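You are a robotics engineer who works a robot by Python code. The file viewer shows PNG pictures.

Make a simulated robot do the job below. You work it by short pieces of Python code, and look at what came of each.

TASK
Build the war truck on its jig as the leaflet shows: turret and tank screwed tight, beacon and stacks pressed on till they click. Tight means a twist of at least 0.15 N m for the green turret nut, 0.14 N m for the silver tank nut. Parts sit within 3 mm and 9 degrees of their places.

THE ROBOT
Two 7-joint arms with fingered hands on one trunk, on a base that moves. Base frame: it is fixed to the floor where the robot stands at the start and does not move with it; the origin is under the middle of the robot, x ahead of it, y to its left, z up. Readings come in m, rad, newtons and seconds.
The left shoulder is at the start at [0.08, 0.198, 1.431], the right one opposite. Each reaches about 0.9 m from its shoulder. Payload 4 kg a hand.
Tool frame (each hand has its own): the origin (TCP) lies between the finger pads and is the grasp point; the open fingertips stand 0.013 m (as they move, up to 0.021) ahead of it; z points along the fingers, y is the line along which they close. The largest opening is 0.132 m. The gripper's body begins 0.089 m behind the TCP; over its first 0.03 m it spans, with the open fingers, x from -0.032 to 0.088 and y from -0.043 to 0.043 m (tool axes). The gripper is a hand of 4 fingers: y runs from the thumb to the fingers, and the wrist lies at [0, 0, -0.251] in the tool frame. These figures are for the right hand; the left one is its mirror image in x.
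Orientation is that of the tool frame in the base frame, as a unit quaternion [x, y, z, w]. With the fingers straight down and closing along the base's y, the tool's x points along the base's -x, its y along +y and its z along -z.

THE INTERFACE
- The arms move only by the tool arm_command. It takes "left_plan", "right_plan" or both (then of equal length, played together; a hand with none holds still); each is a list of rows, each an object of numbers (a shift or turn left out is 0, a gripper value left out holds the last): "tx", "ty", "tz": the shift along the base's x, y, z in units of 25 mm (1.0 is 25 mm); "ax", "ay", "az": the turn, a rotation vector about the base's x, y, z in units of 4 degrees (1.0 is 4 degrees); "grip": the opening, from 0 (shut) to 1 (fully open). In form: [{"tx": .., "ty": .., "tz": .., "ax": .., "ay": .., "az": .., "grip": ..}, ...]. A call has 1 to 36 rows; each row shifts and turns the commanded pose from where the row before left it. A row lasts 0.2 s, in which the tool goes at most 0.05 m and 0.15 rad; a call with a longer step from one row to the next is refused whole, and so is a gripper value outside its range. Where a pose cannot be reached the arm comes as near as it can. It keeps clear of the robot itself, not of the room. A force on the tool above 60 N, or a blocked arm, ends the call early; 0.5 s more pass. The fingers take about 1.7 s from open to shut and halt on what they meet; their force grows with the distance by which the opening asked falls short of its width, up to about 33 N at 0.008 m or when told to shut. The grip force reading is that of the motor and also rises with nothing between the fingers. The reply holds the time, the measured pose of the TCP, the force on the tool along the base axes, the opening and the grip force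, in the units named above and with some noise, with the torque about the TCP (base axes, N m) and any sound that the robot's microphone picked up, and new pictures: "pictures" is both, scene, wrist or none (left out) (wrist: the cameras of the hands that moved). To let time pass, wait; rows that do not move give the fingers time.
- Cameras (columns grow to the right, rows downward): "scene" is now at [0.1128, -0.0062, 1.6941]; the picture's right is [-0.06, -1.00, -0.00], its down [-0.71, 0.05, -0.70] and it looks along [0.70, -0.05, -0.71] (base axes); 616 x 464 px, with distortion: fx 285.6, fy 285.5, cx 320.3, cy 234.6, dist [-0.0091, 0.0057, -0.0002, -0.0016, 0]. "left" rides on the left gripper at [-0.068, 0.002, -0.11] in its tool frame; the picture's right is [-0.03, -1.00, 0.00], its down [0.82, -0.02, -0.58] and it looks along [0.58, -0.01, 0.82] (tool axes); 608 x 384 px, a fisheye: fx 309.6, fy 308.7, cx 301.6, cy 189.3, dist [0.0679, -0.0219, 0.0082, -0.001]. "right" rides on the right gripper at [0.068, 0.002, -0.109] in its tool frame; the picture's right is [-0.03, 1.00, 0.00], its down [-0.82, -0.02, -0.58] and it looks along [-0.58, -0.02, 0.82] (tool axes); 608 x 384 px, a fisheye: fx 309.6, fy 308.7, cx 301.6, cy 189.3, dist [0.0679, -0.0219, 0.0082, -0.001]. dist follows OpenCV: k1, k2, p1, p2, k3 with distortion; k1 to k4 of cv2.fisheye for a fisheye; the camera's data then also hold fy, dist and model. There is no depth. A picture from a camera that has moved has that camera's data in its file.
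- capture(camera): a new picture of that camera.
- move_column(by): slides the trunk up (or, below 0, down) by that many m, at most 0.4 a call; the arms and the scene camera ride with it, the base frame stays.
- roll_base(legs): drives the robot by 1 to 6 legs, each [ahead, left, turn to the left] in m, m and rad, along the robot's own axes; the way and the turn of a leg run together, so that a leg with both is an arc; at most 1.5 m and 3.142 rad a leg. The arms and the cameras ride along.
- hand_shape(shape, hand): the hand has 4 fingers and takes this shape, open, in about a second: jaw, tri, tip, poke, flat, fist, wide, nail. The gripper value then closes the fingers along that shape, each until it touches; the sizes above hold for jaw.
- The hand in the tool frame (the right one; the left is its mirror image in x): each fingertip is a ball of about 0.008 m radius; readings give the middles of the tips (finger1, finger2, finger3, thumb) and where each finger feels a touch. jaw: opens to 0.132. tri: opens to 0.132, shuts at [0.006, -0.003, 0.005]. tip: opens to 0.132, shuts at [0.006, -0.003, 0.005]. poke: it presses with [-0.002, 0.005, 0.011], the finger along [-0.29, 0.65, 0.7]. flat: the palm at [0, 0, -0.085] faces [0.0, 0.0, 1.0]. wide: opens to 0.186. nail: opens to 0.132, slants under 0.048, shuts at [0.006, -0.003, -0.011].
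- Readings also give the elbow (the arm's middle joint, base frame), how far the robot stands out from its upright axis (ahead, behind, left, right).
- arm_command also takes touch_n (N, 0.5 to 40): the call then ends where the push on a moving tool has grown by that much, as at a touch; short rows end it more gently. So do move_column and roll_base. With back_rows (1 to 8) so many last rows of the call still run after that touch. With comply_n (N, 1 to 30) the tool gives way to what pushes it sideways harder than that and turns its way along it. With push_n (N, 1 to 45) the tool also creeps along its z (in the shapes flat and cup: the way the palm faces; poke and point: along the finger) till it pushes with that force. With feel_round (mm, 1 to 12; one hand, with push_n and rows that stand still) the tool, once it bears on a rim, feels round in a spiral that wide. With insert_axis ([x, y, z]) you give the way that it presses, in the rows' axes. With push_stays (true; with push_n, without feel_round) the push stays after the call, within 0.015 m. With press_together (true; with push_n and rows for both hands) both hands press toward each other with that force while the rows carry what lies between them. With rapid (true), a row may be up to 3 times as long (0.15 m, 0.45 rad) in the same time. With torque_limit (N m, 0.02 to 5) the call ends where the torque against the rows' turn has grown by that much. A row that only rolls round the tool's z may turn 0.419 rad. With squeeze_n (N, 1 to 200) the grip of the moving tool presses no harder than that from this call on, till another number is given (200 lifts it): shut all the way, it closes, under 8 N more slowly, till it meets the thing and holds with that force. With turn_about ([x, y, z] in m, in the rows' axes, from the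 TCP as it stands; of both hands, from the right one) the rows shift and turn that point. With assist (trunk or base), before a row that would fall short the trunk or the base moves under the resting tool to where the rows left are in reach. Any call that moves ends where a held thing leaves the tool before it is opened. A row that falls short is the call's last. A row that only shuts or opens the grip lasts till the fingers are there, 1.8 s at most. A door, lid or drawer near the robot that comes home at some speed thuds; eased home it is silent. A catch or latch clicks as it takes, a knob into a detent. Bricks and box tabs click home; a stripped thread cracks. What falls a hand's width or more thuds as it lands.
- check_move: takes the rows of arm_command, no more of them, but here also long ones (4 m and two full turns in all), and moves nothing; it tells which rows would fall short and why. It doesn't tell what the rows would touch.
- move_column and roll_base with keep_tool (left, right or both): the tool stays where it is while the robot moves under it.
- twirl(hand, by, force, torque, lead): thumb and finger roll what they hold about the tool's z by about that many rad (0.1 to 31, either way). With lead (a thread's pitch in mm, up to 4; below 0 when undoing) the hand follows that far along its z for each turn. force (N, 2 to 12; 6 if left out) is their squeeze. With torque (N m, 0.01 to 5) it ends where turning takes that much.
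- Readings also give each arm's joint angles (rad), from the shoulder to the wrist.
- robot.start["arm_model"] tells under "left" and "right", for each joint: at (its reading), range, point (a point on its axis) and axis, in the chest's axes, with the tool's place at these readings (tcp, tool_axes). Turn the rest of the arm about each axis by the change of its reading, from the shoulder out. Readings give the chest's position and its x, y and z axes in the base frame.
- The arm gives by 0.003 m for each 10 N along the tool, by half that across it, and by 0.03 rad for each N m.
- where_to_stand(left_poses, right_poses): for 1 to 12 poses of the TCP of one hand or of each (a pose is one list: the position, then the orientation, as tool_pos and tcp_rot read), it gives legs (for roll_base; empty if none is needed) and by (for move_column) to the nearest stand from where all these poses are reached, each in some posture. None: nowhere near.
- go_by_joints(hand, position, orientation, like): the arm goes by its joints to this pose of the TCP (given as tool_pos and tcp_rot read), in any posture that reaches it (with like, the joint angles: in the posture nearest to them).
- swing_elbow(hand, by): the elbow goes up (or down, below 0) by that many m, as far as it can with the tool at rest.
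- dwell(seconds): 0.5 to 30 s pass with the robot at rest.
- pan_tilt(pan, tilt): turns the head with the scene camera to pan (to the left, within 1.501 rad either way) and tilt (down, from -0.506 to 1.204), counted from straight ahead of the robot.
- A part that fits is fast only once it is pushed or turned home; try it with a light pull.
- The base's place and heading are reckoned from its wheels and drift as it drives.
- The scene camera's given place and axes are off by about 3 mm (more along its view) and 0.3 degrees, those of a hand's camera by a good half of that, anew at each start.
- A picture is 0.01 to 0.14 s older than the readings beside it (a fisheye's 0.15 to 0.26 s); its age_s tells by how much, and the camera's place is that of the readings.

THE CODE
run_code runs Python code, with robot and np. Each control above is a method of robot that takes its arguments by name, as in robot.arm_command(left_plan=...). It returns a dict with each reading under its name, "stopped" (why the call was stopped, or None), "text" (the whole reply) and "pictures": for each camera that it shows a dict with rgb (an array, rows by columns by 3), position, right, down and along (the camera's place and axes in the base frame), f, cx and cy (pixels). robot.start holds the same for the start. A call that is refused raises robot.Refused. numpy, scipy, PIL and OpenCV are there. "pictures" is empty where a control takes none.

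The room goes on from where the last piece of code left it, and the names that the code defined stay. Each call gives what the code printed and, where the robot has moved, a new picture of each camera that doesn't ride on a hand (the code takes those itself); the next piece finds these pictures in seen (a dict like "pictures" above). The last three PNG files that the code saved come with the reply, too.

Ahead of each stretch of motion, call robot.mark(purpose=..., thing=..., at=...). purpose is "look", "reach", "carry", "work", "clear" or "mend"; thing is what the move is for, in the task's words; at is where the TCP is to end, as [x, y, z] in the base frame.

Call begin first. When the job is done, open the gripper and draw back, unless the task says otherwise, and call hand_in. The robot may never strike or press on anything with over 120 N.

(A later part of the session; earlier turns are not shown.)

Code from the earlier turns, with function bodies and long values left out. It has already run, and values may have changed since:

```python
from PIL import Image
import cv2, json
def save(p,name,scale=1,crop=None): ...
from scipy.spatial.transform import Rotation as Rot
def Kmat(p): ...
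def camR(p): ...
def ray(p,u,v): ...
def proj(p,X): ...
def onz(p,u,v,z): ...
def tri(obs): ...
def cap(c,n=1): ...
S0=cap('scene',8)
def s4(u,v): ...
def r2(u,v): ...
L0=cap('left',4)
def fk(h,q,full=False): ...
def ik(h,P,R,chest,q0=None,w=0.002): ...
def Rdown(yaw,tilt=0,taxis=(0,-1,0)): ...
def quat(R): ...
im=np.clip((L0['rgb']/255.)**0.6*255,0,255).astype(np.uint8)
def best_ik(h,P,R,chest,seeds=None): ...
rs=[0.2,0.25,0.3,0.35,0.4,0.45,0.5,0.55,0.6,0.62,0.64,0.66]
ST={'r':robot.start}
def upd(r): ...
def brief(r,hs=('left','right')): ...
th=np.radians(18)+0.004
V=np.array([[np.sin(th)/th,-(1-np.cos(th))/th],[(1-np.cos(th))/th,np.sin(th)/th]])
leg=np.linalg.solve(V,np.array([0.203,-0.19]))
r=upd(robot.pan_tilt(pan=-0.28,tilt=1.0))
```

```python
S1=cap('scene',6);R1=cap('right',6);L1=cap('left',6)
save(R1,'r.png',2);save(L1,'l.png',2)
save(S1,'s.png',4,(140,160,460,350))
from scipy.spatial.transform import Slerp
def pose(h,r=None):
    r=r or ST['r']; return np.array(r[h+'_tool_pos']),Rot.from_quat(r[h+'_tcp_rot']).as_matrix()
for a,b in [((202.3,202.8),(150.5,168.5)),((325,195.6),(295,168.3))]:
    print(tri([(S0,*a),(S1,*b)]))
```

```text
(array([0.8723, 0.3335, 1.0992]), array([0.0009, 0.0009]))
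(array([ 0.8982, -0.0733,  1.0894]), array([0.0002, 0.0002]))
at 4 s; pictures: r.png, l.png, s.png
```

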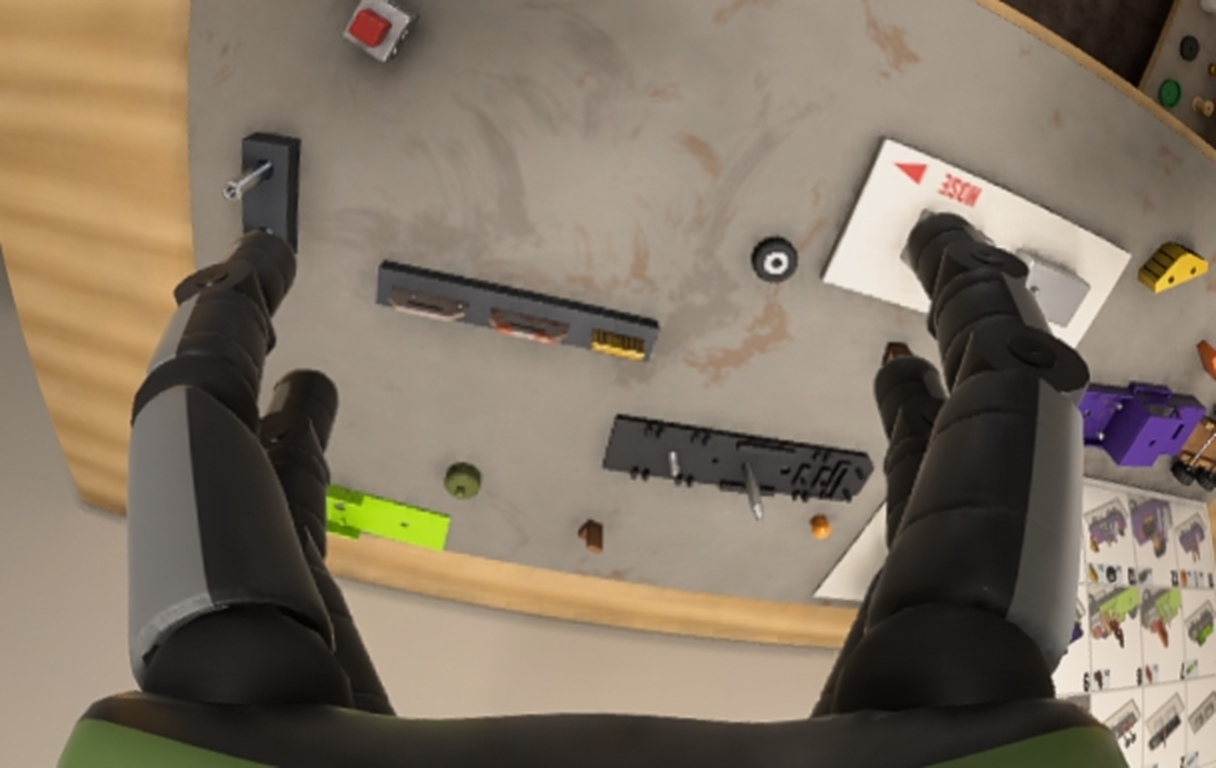

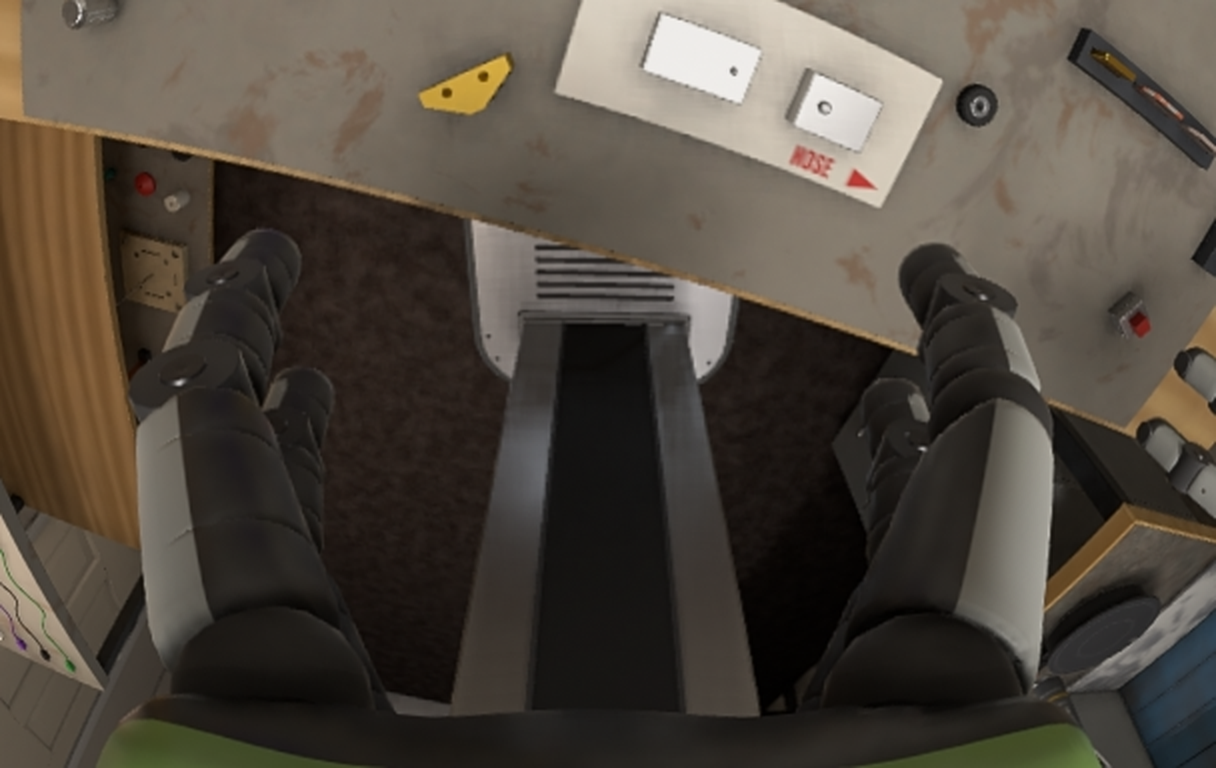

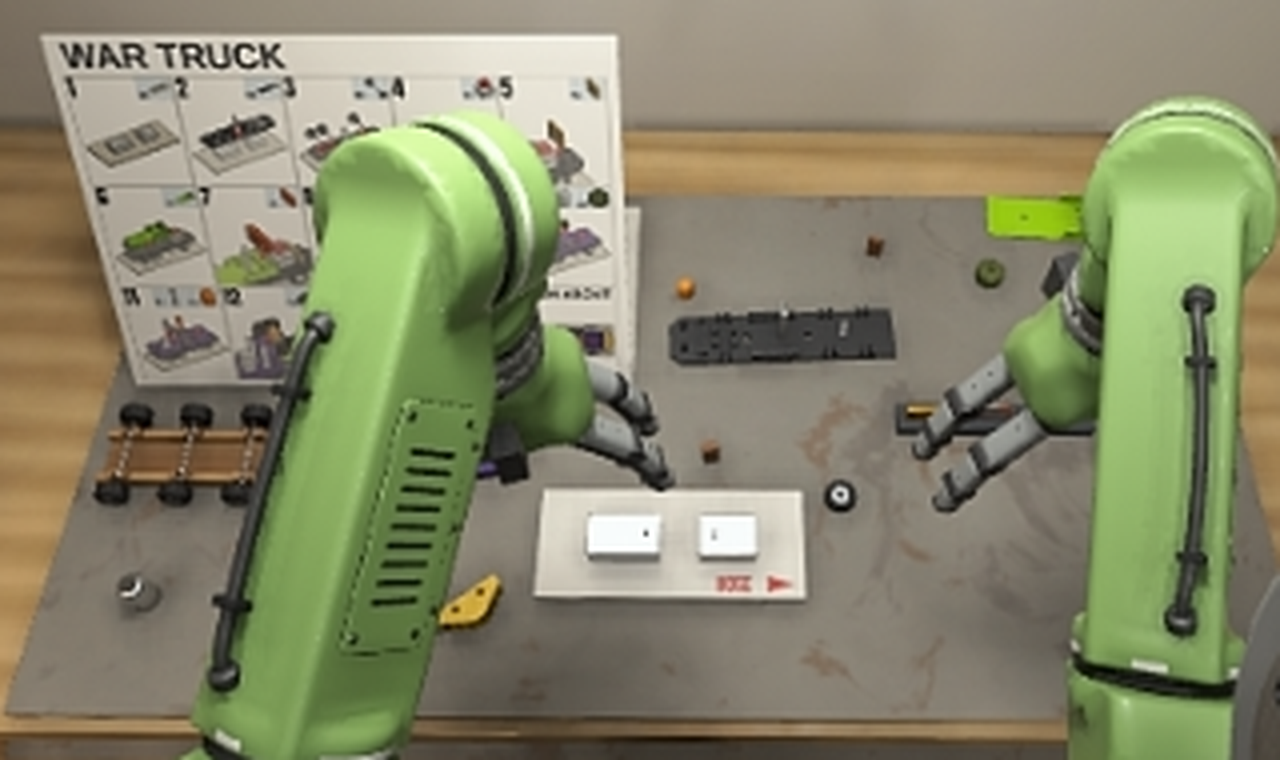

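```python
def path_rows(P0,R0,wps,v=0.04,w=0.13,blend=0.03,n=None,ease=True):
    # wps: list of (P,R) ; R may be None (keep). returns list of (P,R) per row
    Ps=[np.array(P0,float)];Rs=[R0]
    for P,R in wps:
        Ps.append(np.array(P,float));Rs.append(Rs[-1] if R is None else R)
    N=len(Ps)-1
    d=[max(np.linalg.norm(Ps[i+1]-Ps[i])/v,Rot.from_matrix(Rs[i+1]@Rs[i].T).magnitude()/w,1e-6) for i in range(N)]
    T=np.r_[0,np.cumsum(d)]
    sl=Slerp(T,Rot.from_matrix(np.array(Rs)))
    Pa=np.array(Ps)
    def lin(t): return np.array([np.interp(t,T,Pa[:,k]) for k in range(3)])
    def at(t):
        P=lin(t);R=sl(min(max(t,0),T[-1]))
        for i in range(1,N):
            l0=np.linalg.norm(Ps[i]-Ps[i-1]);l1=np.linalg.norm(Ps[i+1]-Ps[i])
            b0=min(0.45,blend/max(l0,1e-6))*d[i-1];b1=min(0.45,blend/max(l1,1e-6))*d[i]
            if T[i]-b0<t<T[i]+b1:
                s=(t-T[i]+b0)/(b0+b1)
                P=(1-s)**2*lin(T[i]-b0)+2*s*(1-s)*Ps[i]+s*s*lin(T[i]+b1)
                Ra=Slerp([0,1],Rot.concatenate([sl(T[i]-b0),sl(T[i])]))(s);Rb=Slerp([0,1],Rot.concatenate([sl(T[i]),sl(T[i]+b1)]))(s)
                R=Slerp([0,1],Rot.concatenate([Ra,Rb]))(s)
        return P,R.as_matrix()
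    def prof(m):
        k=np.arange(m)+0.5
        sp=np.minimum(1,np.minimum(k,m-k)/2.0) if ease else np.ones(m)
        return sp
    if n is None:
        n=1
        while prof(n).sum()<T[-1]: n+=1
    sp=prof(n);ts=np.cumsum(sp)/sp.sum()*T[-1]
    return [at(t) for t in ts]
def to_rows(P0,R0,seq,grip=None,g0=None,gspan=(0,1)):
    rows=[];n=len(seq)
    for i,(P,R) in enumerate(seq):
        dp=(P-P0)/0.025;dr=np.degrees(Rot.from_matrix(R@R0.T).as_rotvec())/4
        row=dict(tx=float(dp[0]),ty=float(dp[1]),tz=float(dp[2]),ax=float(dr[0]),ay=float(dr[1]),az=float(dr[2]))
        if grip is not None and i>=int(gspan[0]*n): row['grip']=float(grip)
        rows.append(row);P0,R0=P,R
    return rows
def plan(h,wps,grip=None,gspan=(0,1),**kw):
    P0,R0=pose(h)
    return to_rows(P0,R0,path_rows(P0,R0,wps,**kw),grip,gspan=gspan)
def run(plans,**kw):
    n=max(len(p) for p in plans.values())
    plans={h:p+[dict(tx=0.)]*(n-len(p)) for h,p in plans.items()}
    k=int(np.ceil(n/36));m=int(np.ceil(n/k))
    for i in range(0,n,m):
        r=upd(robot.arm_command(**{h+'_plan':p[i:i+m] for h,p in plans.items()},**kw))
        if r['stopped']: break
    return r
def chk(plans):
    n=max(len(p) for p in plans.values())
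    plans={h:p+[dict(tx=0.)]*(n-len(p)) for h,p in plans.items()}
    if n>36:
        def merge(p):
            out=[]
            for i in range(0,len(p),2):
                g=p[i:i+2];t=sum(np.array([x.get(k,0) for k in('tx','ty','tz')]) for x in g)
                Rr=Rot.identity()
                for x in g: Rr=Rot.from_rotvec(np.radians(4*np.array([x.get(k,0) for k in('ax','ay','az')])))*Rr
                a=np.degrees(Rr.as_rotvec())/4
                out.append(dict(zip(('tx','ty','tz','ax','ay','az'),map(float,np.r_[t,a]))))
            return out
        plans={h:merge(p) for h,p in plans.items()}
    t=robot.check_move(**{h+'_plan':p for h,p in plans.items()})['text'];print('check',n,'rows:',t);return t
CAMT={'left':np.array([-0.068,0.002,-0.11]),'right':np.array([0.068,0.002,-0.109])}
# leaflet plane
LB=np.array([0.7665,0.135,0.803]);LT=np.array([0.885,0.13,1.094]);LU=(LT-LB)/np.linalg.norm(LT-LB)
LR=np.array([0.04,-1,0]);LR=LR-LU*(LR@LU);LR/=np.linalg.norm(LR);LN=np.cross(LR,LU);print(LN,np.linalg.norm(LT-LB))
Rl=Rdown(182,27)
def lookpose(a,b,dist,R=Rl):
    C=LB+a*LR+b*LU; ax=R@np.array([0.577,-0.01,0.816]); cam=C-dist*ax
    return cam-R@CAMT['left']
Pl=lookpose(-0.105,0.155,0.205);print(Pl,(Pl-LB)@LN)
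P0,R0=pose('left')
pl=plan('left',[((P0+Pl)/2+[-0.03,0.01,0.0],Rdown(100,13)),(Pl,Rl)],blend=0.1)
chk({'left':pl})
```

```text
[-0.9257 -0.037   0.3763] 0.31424234278658253
[0.7512 0.2356 0.9778] 0.07621210511897294
check 25 rows: every row is in reach
left fingertips at the last pose, as now bent (base frame): [[0.74, 0.161, 0.965], [0.772, 0.162, 0.982], [0.767, 0.31, 0.98], [0.735, 0.309, 0.963]]
at 4 s; pictures: scene
```

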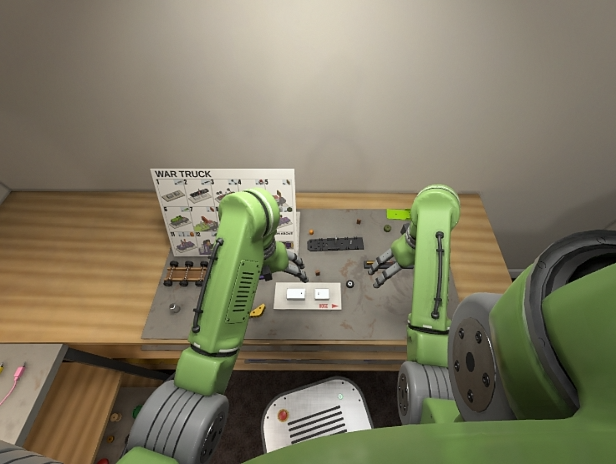

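```python
Pl=lookpose(0.105,0.15,0.2)
P0,R0=pose('left')
pl=plan('left',[((P0+Pl)/2+[-0.02,0.0,0.0],Rdown(100,13)),(Pl,Rl)],blend=0.1)
chk({'left':pl})
robot.mark(purpose='look',thing='leaflet',at=Pl.tolist())
r=run({'left':pl});brief(r)
LA=cap('left',10)
save(LA,'l.png',2.5)
```

```text
check 25 rows: every row is in reach
left fingertips at the last pose, as now bent (base frame): [[0.748, -0.048, 0.954], [0.78, -0.047, 0.97], [0.775, 0.101, 0.968], [0.743, 0.1, 0.952]]
t 9.8 stopped: None
left pos [0.7595 0.026  0.9638] yaw -178.3 z [ 0.455  0.004 -0.89 ] F [0.3, 0.7, 0.1] M [0.02, 0.01, 0.02] w 0.1317 gf 0.1 q [-0.332, 0.11, 0.374, 1.384, 2.628, 1.67, 1.108]
right pos [ 0.6211 -0.3635  1.0198] yaw 18.4 z [ 0.002  0.    -1.   ] F [-0.1, -0.2, -0.3] M [0.03, -0.03, 0.0] w 0.1317 gf 0.0 q [0.389, -0.724, 1.162, 1.587, 1.173, -2.728, -0.787]
at 10 s; pictures: scene, l.png
```

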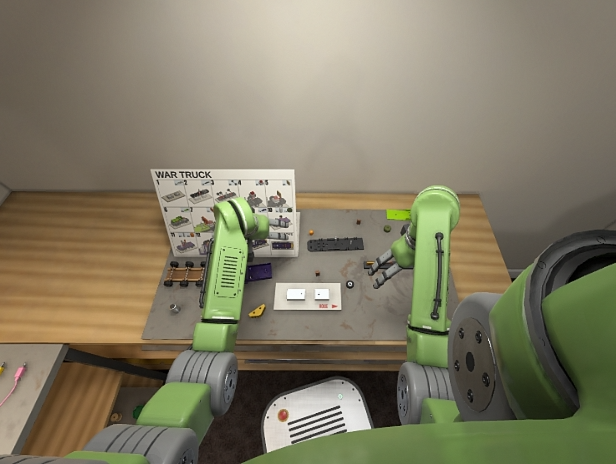

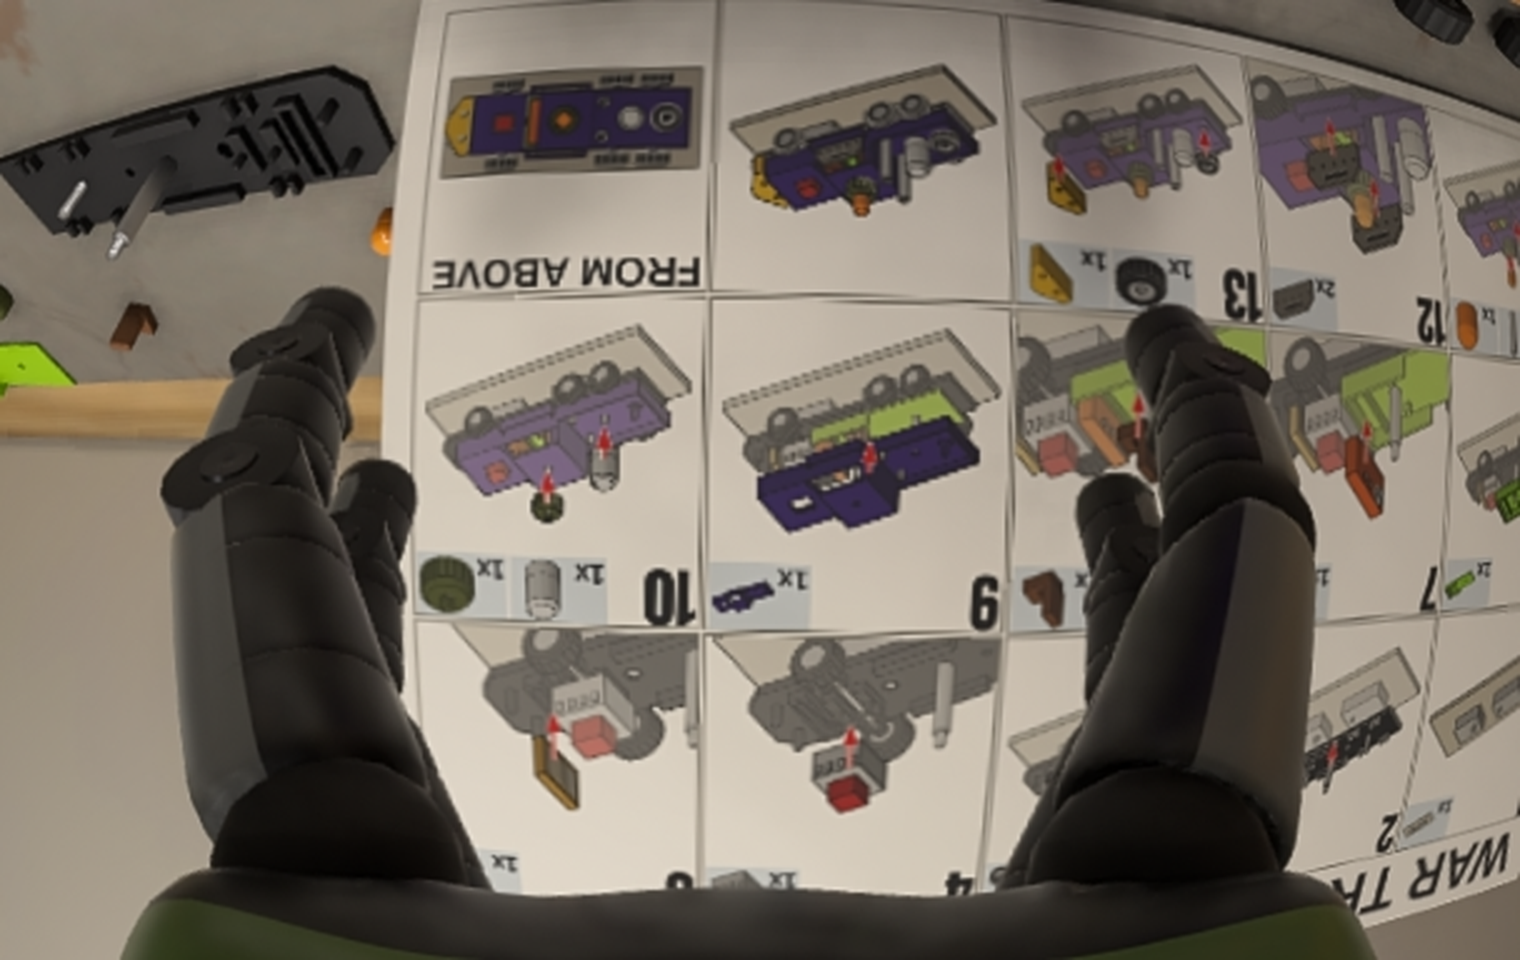

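```python
def rect(p,O,ex,ey,ar,br,res,gamma=1.0,interp=cv2.INTER_CUBIC):
    a=np.arange(ar[0],ar[1],res);b=np.arange(br[1],br[0],-res)
    A,B=np.meshgrid(a,b);X=O+A[...,None]*ex+B[...,None]*ey
    uv=proj(p,X.reshape(-1,3)).reshape(A.shape+(2,)).astype(np.float32)
    im=cv2.remap(p['rgb'].astype(np.float32),uv[...,0],uv[...,1],interp)
    return np.clip((np.clip(im,0,255)/255)**gamma*255,0,255).astype(np.uint8)
Pl=lookpose(-0.095,0.155,0.205)
robot.mark(purpose='look',thing='leaflet',at=Pl.tolist())
r=run({'left':plan('left',[(Pl,Rl)])});brief(r,['left'])
LBp=cap('left',10)
Image.fromarray(rect(LA,LB,LR,LU,(-0.04,0.225),(0.0,0.29),0.00022,0.85)).save('a.png')
Image.fromarray(rect(LBp,LB,LR,LU,(-0.225,0.06),(0.0,0.29),0.00022,0.85)).save('b.png')
```

```text
t 12.2 stopped: None
left pos [0.7499 0.2263 0.98  ] yaw -178.3 z [ 0.451 -0.    -0.892] F [-0.2, -0.4, 0.6] M [0.01, -0.02, 0.02] w 0.1317 gf 0.1 q [0.112, 0.227, 0.377, 1.262, 2.808, 1.724, 0.661]
at 12 s; pictures: scene, a.png, b.png
```

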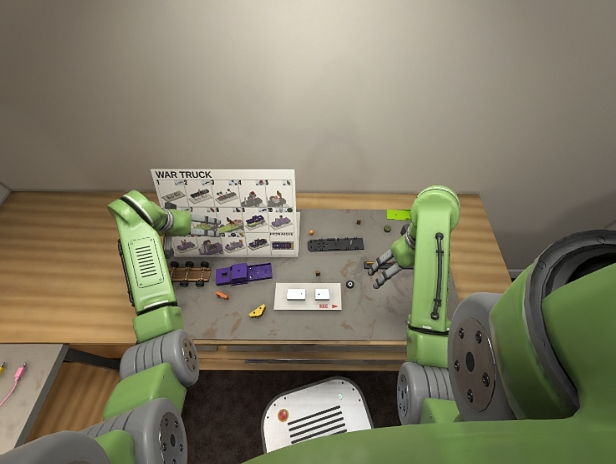

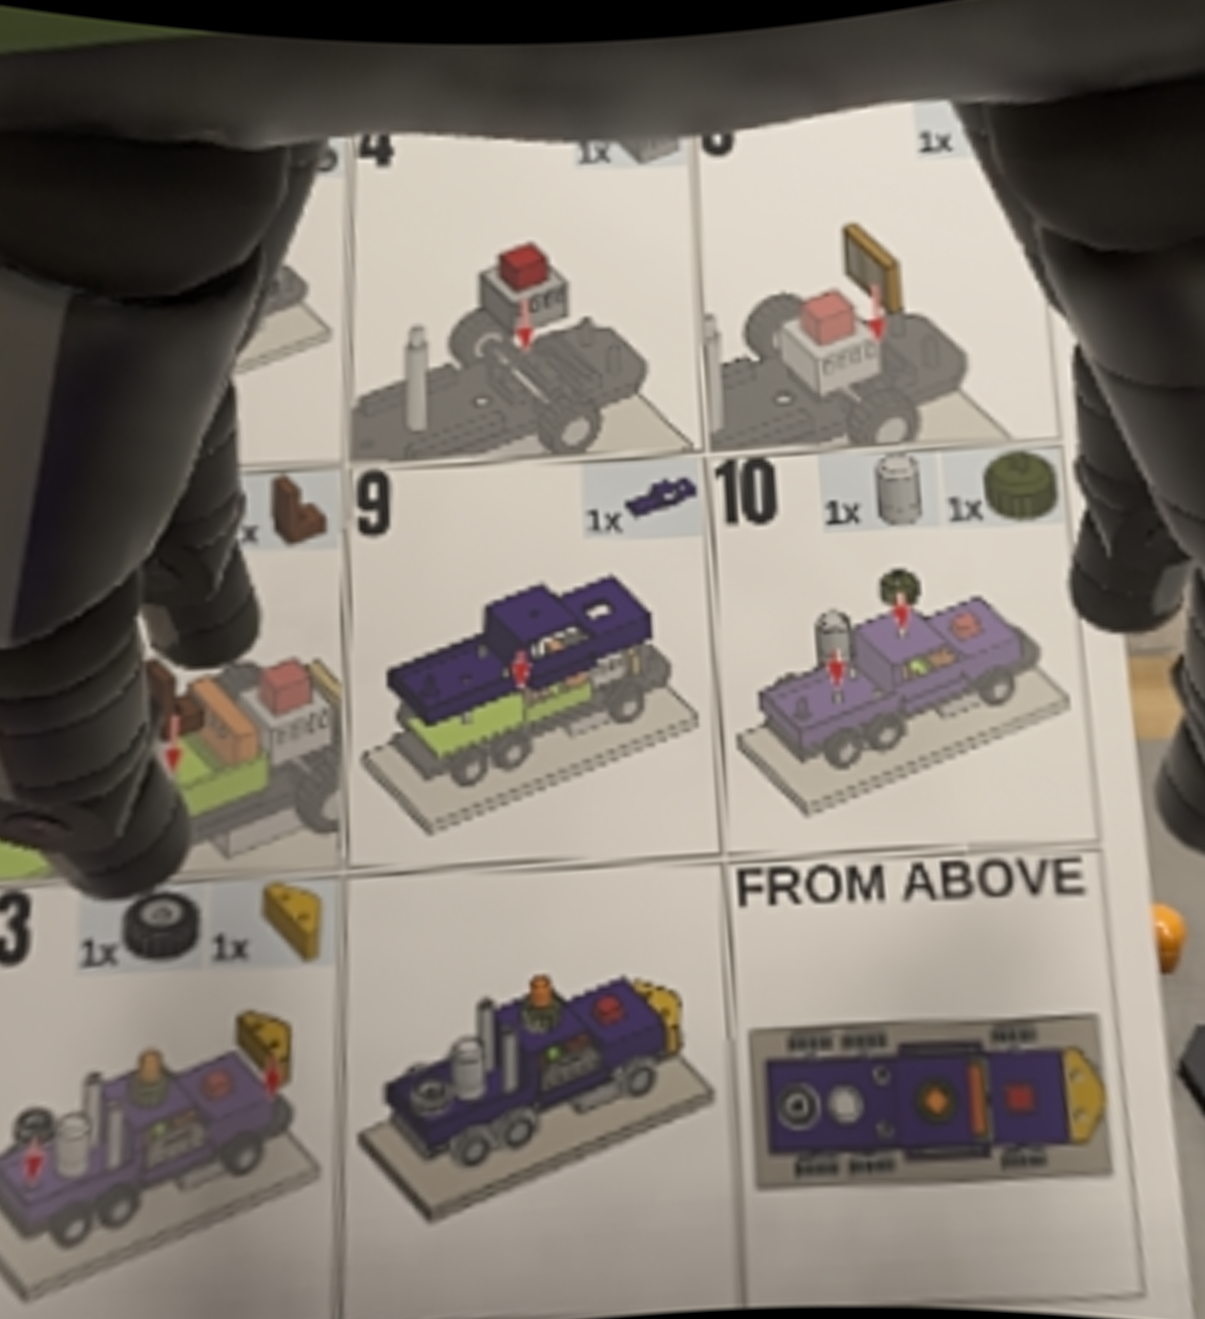

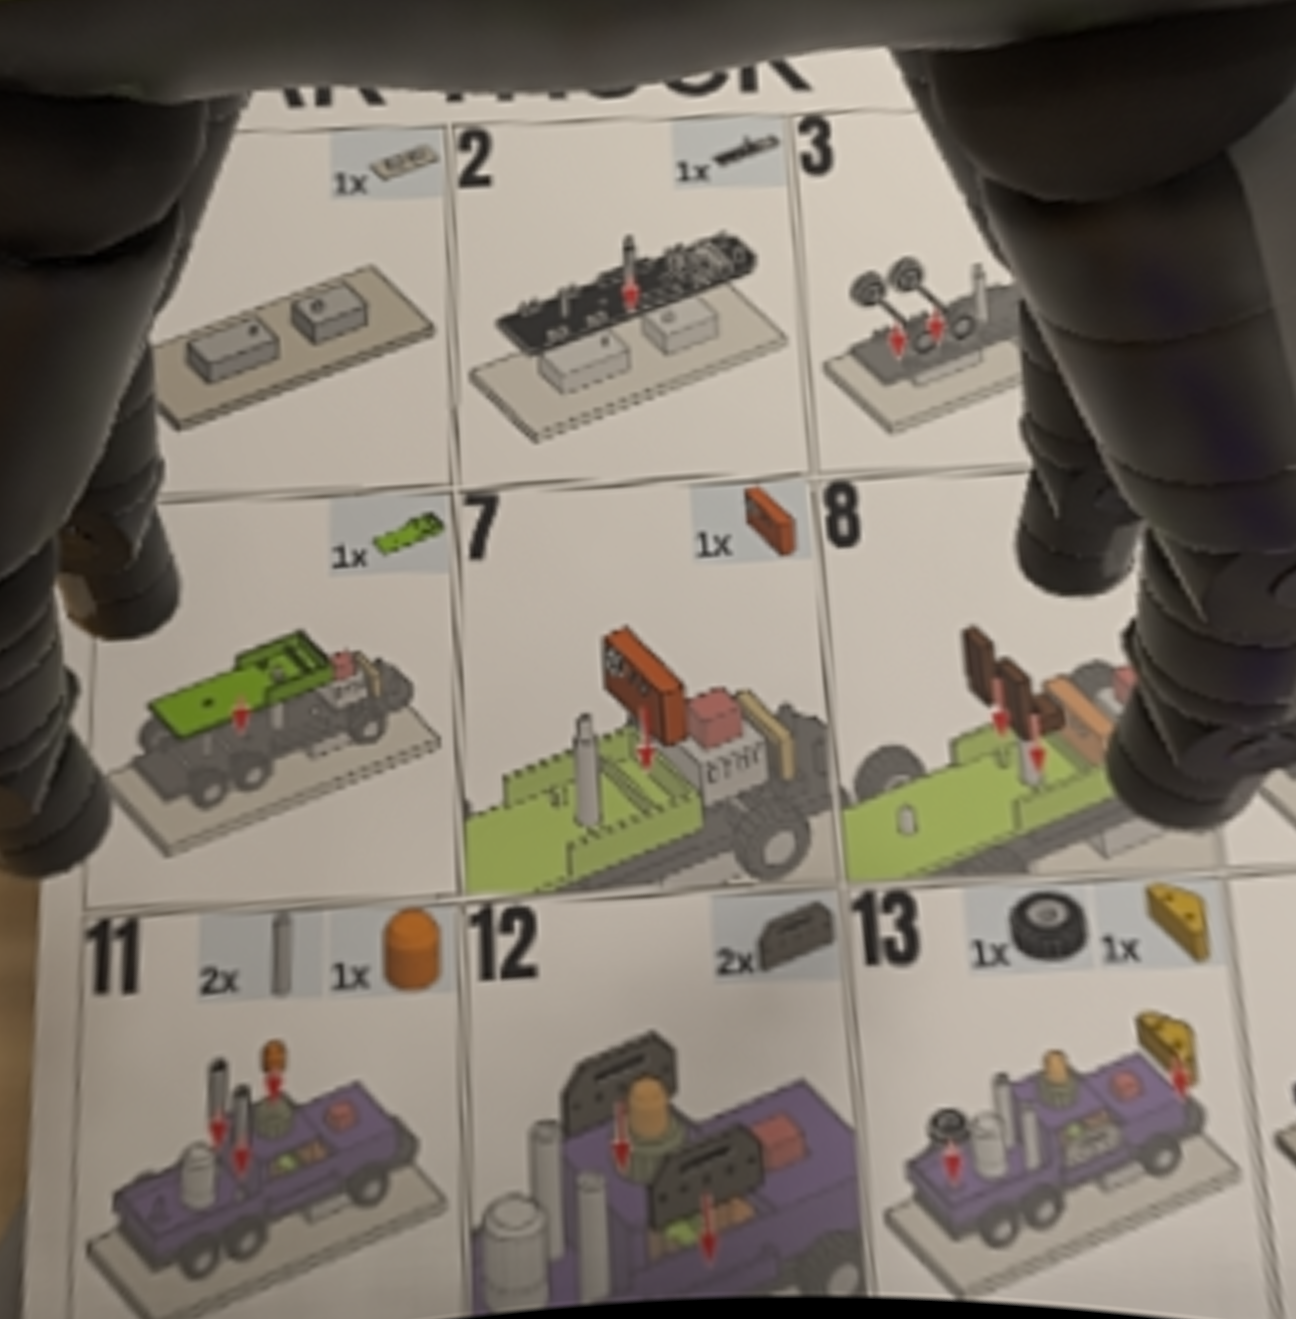

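```python
def zoom(p,box,s,gamma=0.8,rot=False):
    a=np.clip(p['rgb'],0,255).astype(np.float32)[box[1]:box[3],box[0]:box[2]]
    a=cv2.resize(a,None,fx=s,fy=s,interpolation=cv2.INTER_CUBIC)
    a=np.clip((np.clip(a,0,255)/255)**gamma*255,0,255).astype(np.uint8)
    return a[::-1,::-1] if rot else a
Image.fromarray(rect(LA,LB,LR,LU,(0.03,0.21),(0.175,0.25),0.00012,0.8)).save('a.png')
Image.fromarray(rect(LBp,LB,LR,LU,(-0.13,0.03),(0.09,0.18),0.00011,0.7)).save('b.png')
Image.fromarray(rect(LA,LB,LR,LU,(0.03,0.215),(0.015,0.085),0.00012,0.7)).save('c.png')
```

```text
at 12 s; pictures: a.png, b.png, c.png
```

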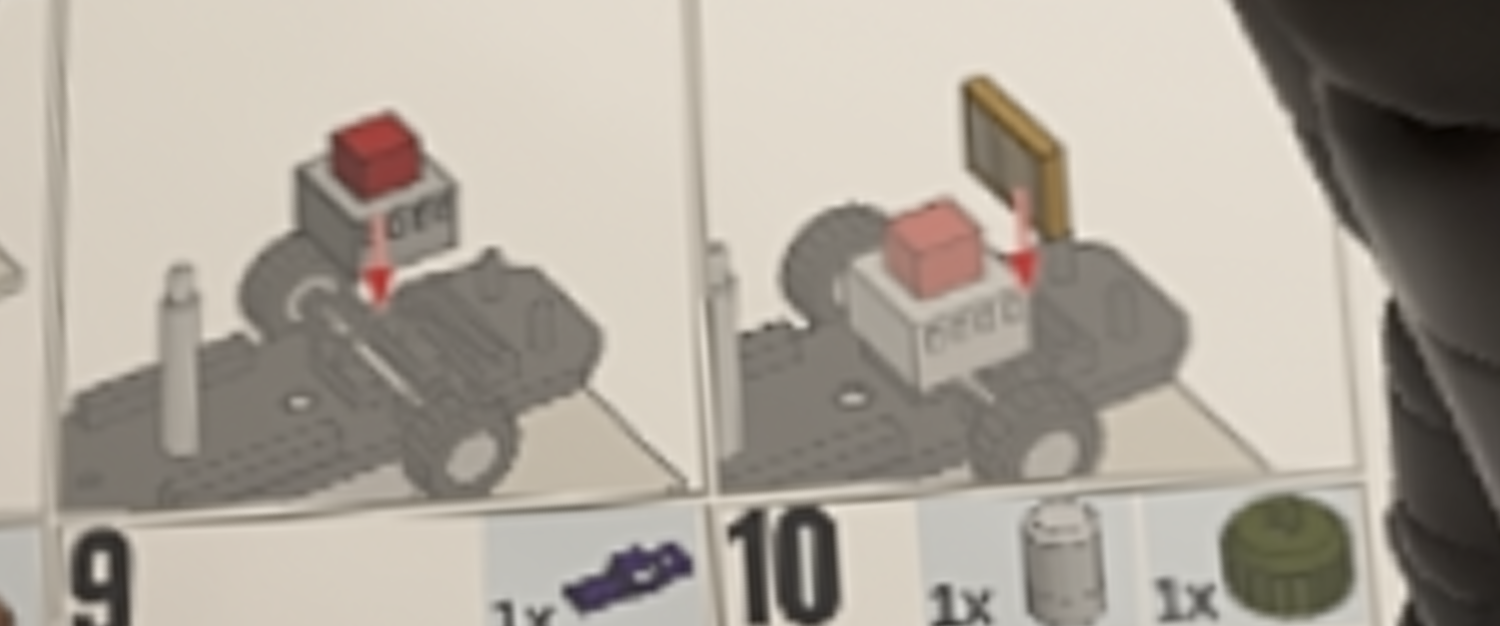

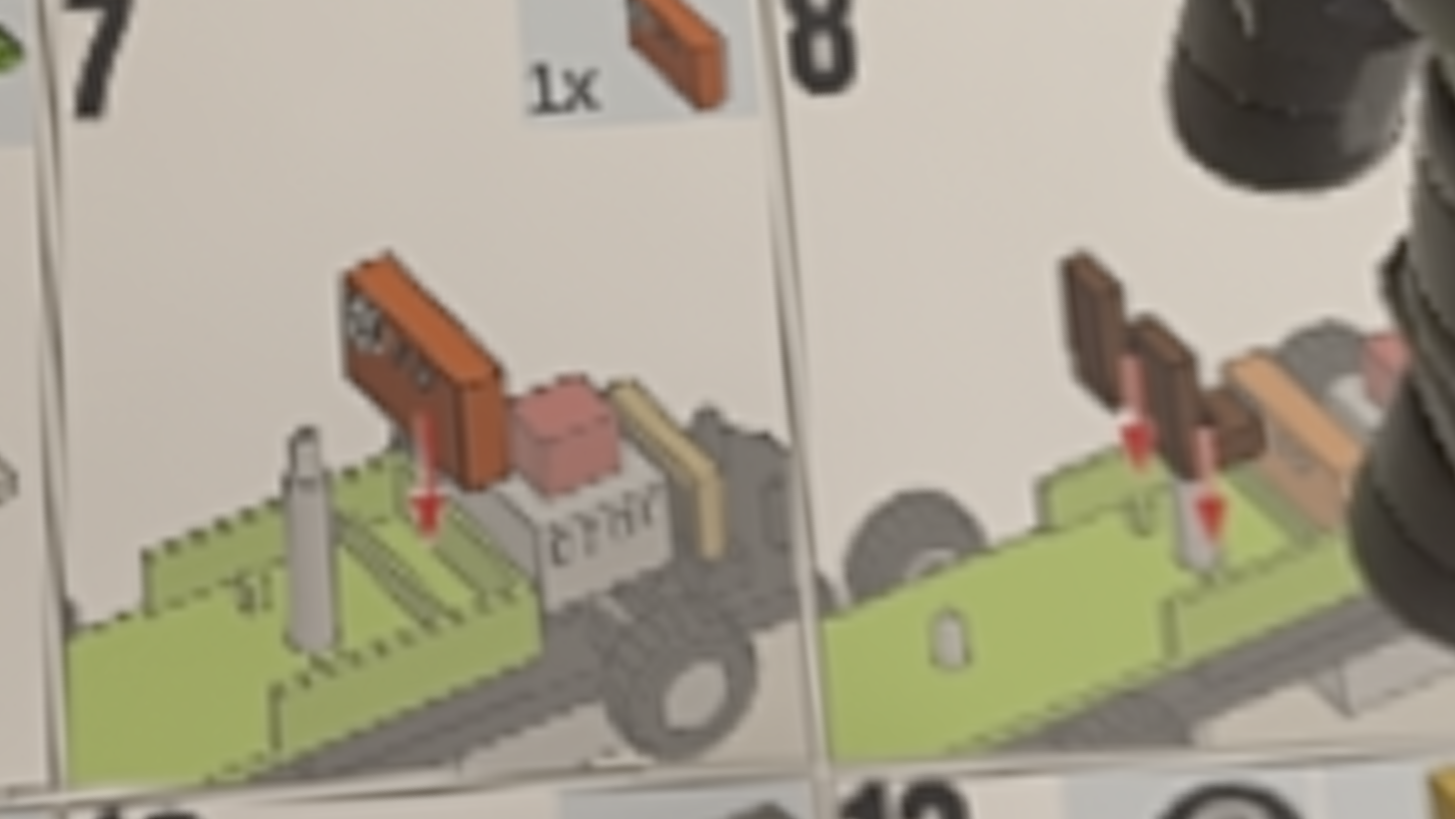

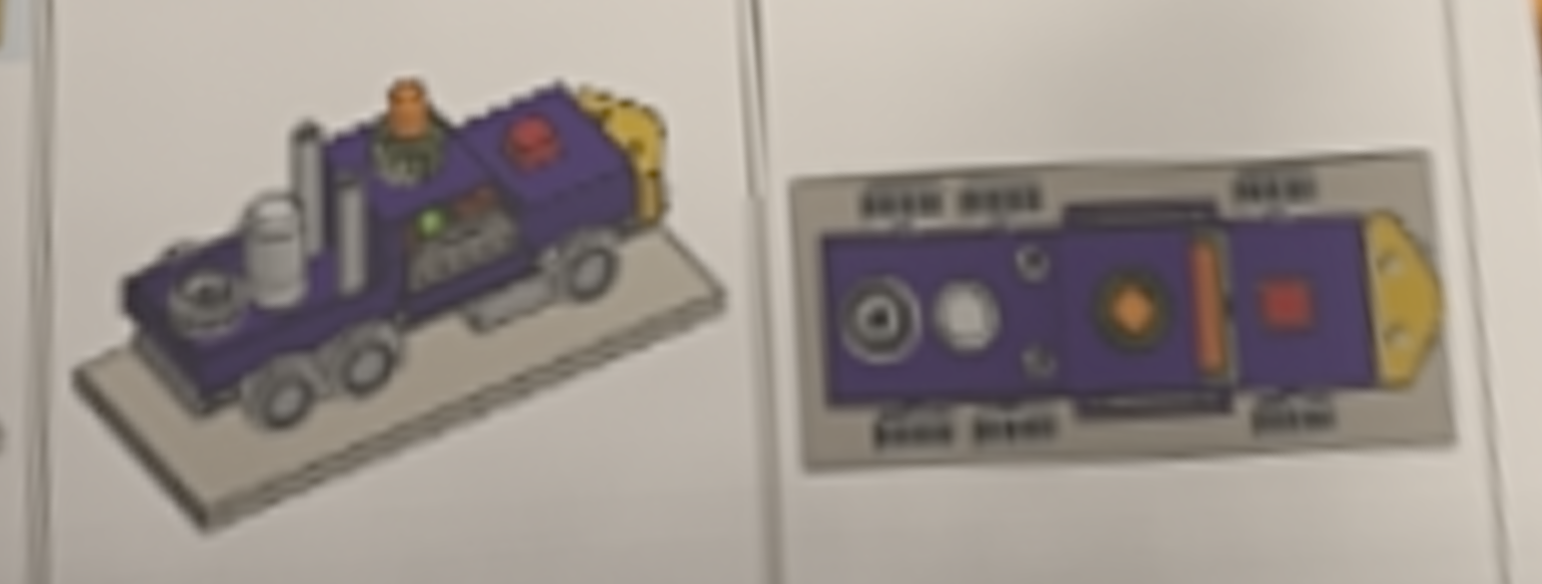

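```python
Image.fromarray(rect(LBp,LB,LR,LU,(-0.195,0.005),(0.185,0.25),0.00013,0.7)).save('a.png')
Image.fromarray(rect(LBp,LB,LR,LU,(-0.21,-0.035),(0.0,0.092),0.00011,0.6)).save('b.png')
Image.fromarray(np.hstack([rect(LBp,LB,LR,LU,(-0.205,-0.12),(0.095,0.165),0.00011,0.6),rect(LA,LB,LR,LU,(0.035,0.12),(0.1,0.17),0.00011,0.6)[:637]])).save('c.png')
```

```text
at 12 s; pictures: a.png, b.png, c.png
```

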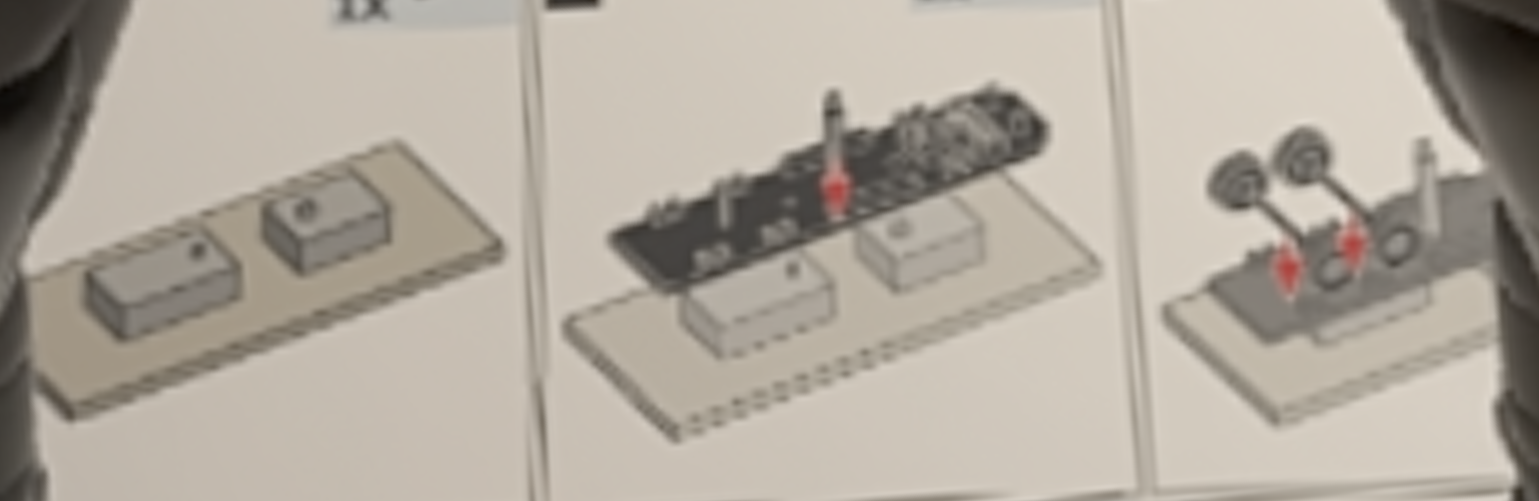

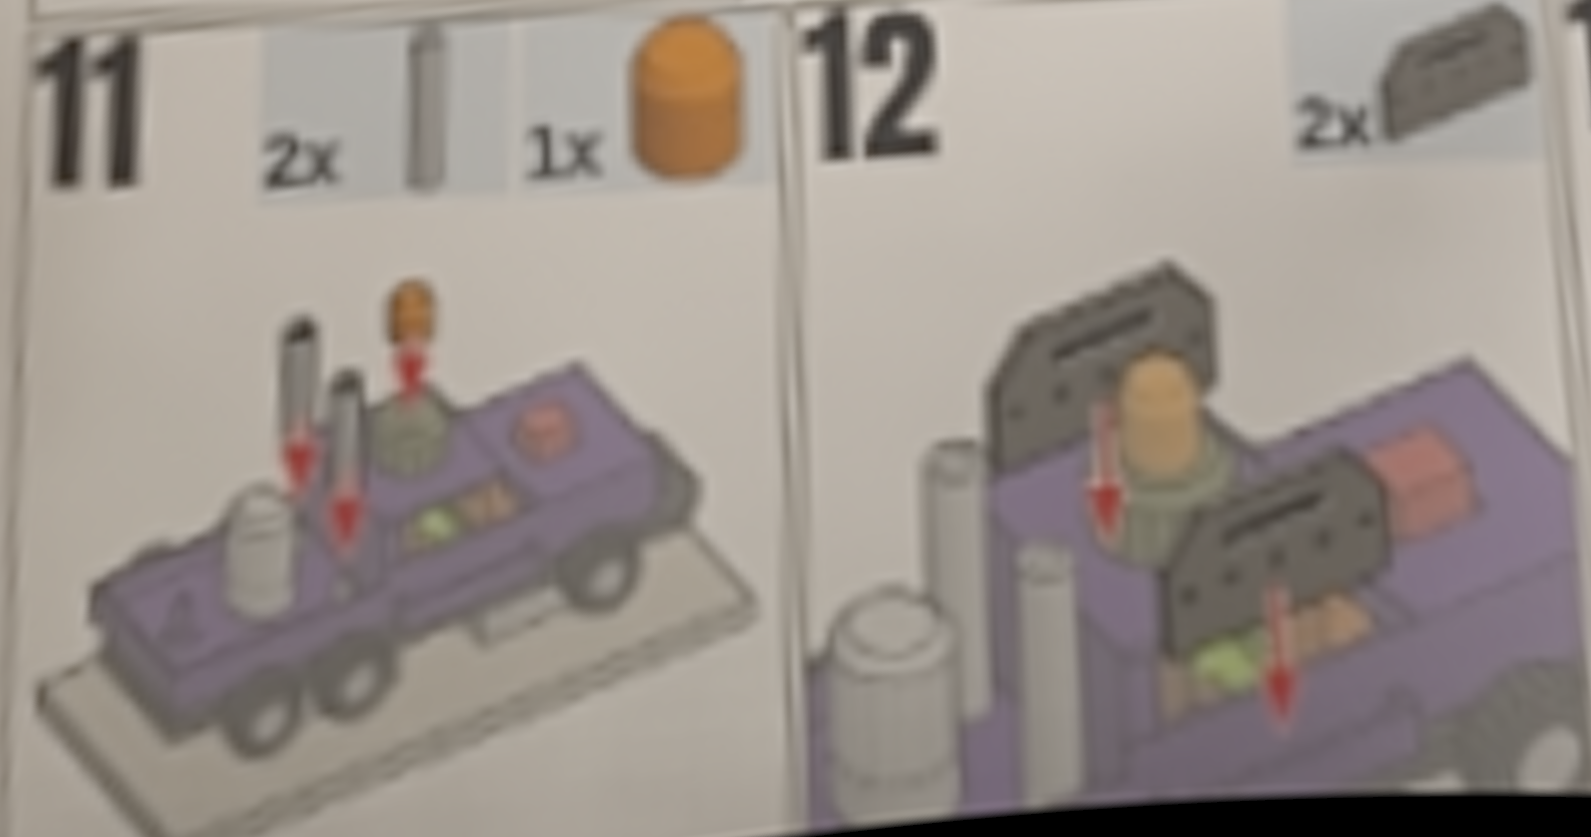

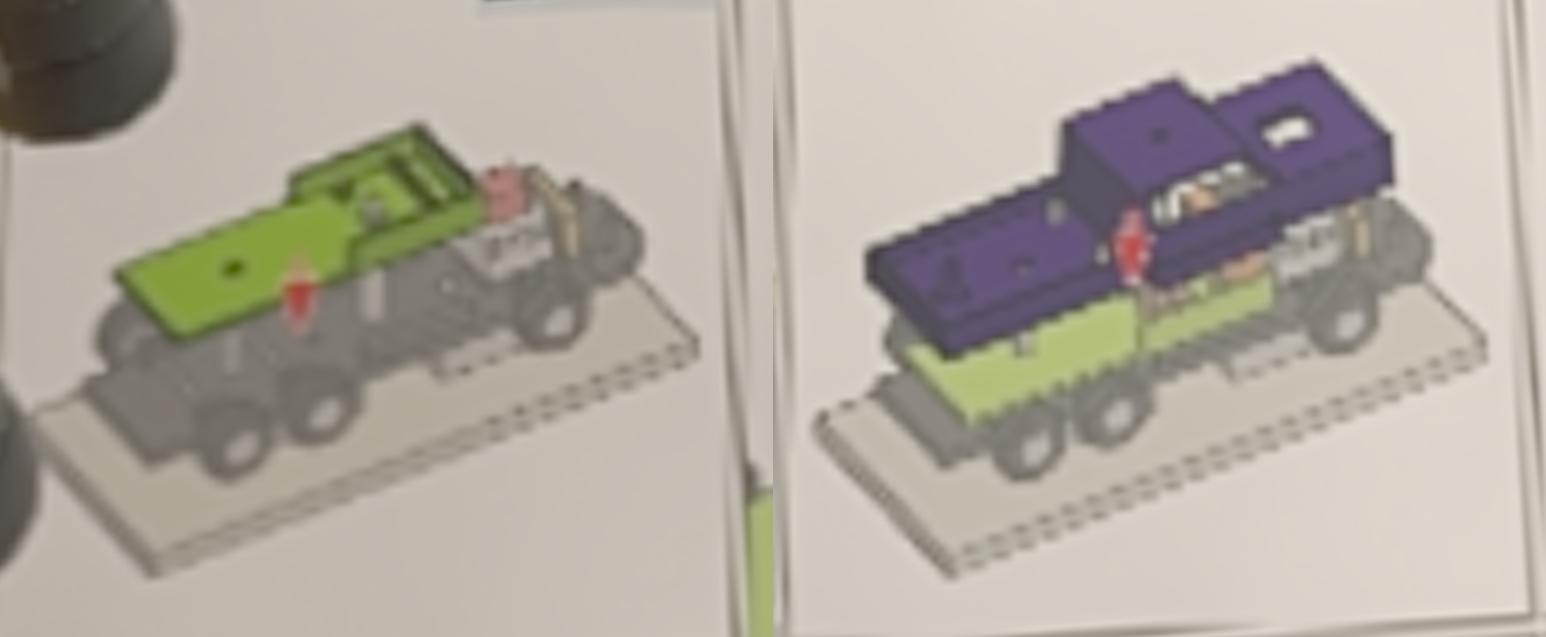

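```python
from PIL import ImageDraw
def view(p,box,s,name=None,gamma=0.8,marks=None,grid=10,rot=False):
    a=zoom(p,box,s,gamma);im=Image.fromarray(a);d=ImageDraw.Draw(im)
    if grid:
        for u in range((box[0]//grid+1)*grid,box[2],grid):
            x=(u-box[0]+.5)*s-.5;d.line([(x,0),(x,8)],fill=(255,255,0));d.line([(x,im.height-8),(x,im.height)],fill=(255,255,0));d.text((x+2,8),str(u),fill=(255,255,0))
        for v in range((box[1]//grid+1)*grid,box[3],grid):
            y=(v-box[1]+.5)*s-.5;d.line([(0,y),(8,y)],fill=(255,255,0));d.line([(im.width-8,y),(im.width,y)],fill=(255,255,0));d.text((10,y-5),str(v),fill=(255,255,0))
    for m in (marks or []):
        X,col=m[0],m[1]
        uv=proj(p,X);xy=[((u-box[0]+.5)*s-.5,(v-box[1]+.5)*s-.5) for u,v in uv]
        if len(m)>2: d.line(xy,fill=col,width=1)
        else:
            for x,y in xy: d.line([(x-5,y),(x+5,y)],fill=col);d.line([(x,y-5),(x,y+5)],fill=col)
    if name: im.save(name)
    return im
def px(box,s,x,y): return (box[0]+(x+.5)/s-.5,box[1]+(y+.5)/s-.5)
def top(p,xr,yr,z,res,name=None,gamma=0.8,step=0.01,marks=None):
    # top view: up = +x, right = -y
    a=rect(p,np.array([0,0,z]),np.array([0,-1.,0]),np.array([1.,0,0]),(-yr[1],-yr[0]),xr,res,gamma)
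    im=Image.fromarray(a);d=ImageDraw.Draw(im)
    for y in np.arange(np.ceil(yr[0]/step)*step,yr[1],step):
        u=(yr[1]-y)/res;d.line([(u,0),(u,8)],fill=(255,255,0));d.text((u+2,8),'%d'%round(y*1000),fill=(255,255,0))
    for x in np.arange(np.ceil(xr[0]/step)*step,xr[1],step):
        v=(xr[1]-x)/res;d.line([(0,v),(8,v)],fill=(255,255,0));d.text((10,v-5),'%d'%round(x*1000),fill=(255,255,0))
    for m in (marks or []):
        xy=[((yr[1]-X[1])/res,(xr[1]-X[0])/res) for X in np.atleast_2d(m[0])]
        if len(m)>2: d.line(xy,fill=m[1],width=1)
        else:
            for x,y in xy: d.line([(x-5,y),(x+5,y)],fill=m[1]);d.line([(x,y-5),(x,y+5)],fill=m[1])
    if name: im.save(name)
    return im
view(L1,(270,0,510,115),6,'a.png',1.2)
view(R1,(360,55,600,190),6,'b.png',1.2)
view(LA,(0,15,170,150),8,'c.png',0.55)
```

```text
at 12 s; pictures: a.png, b.png, c.png
```

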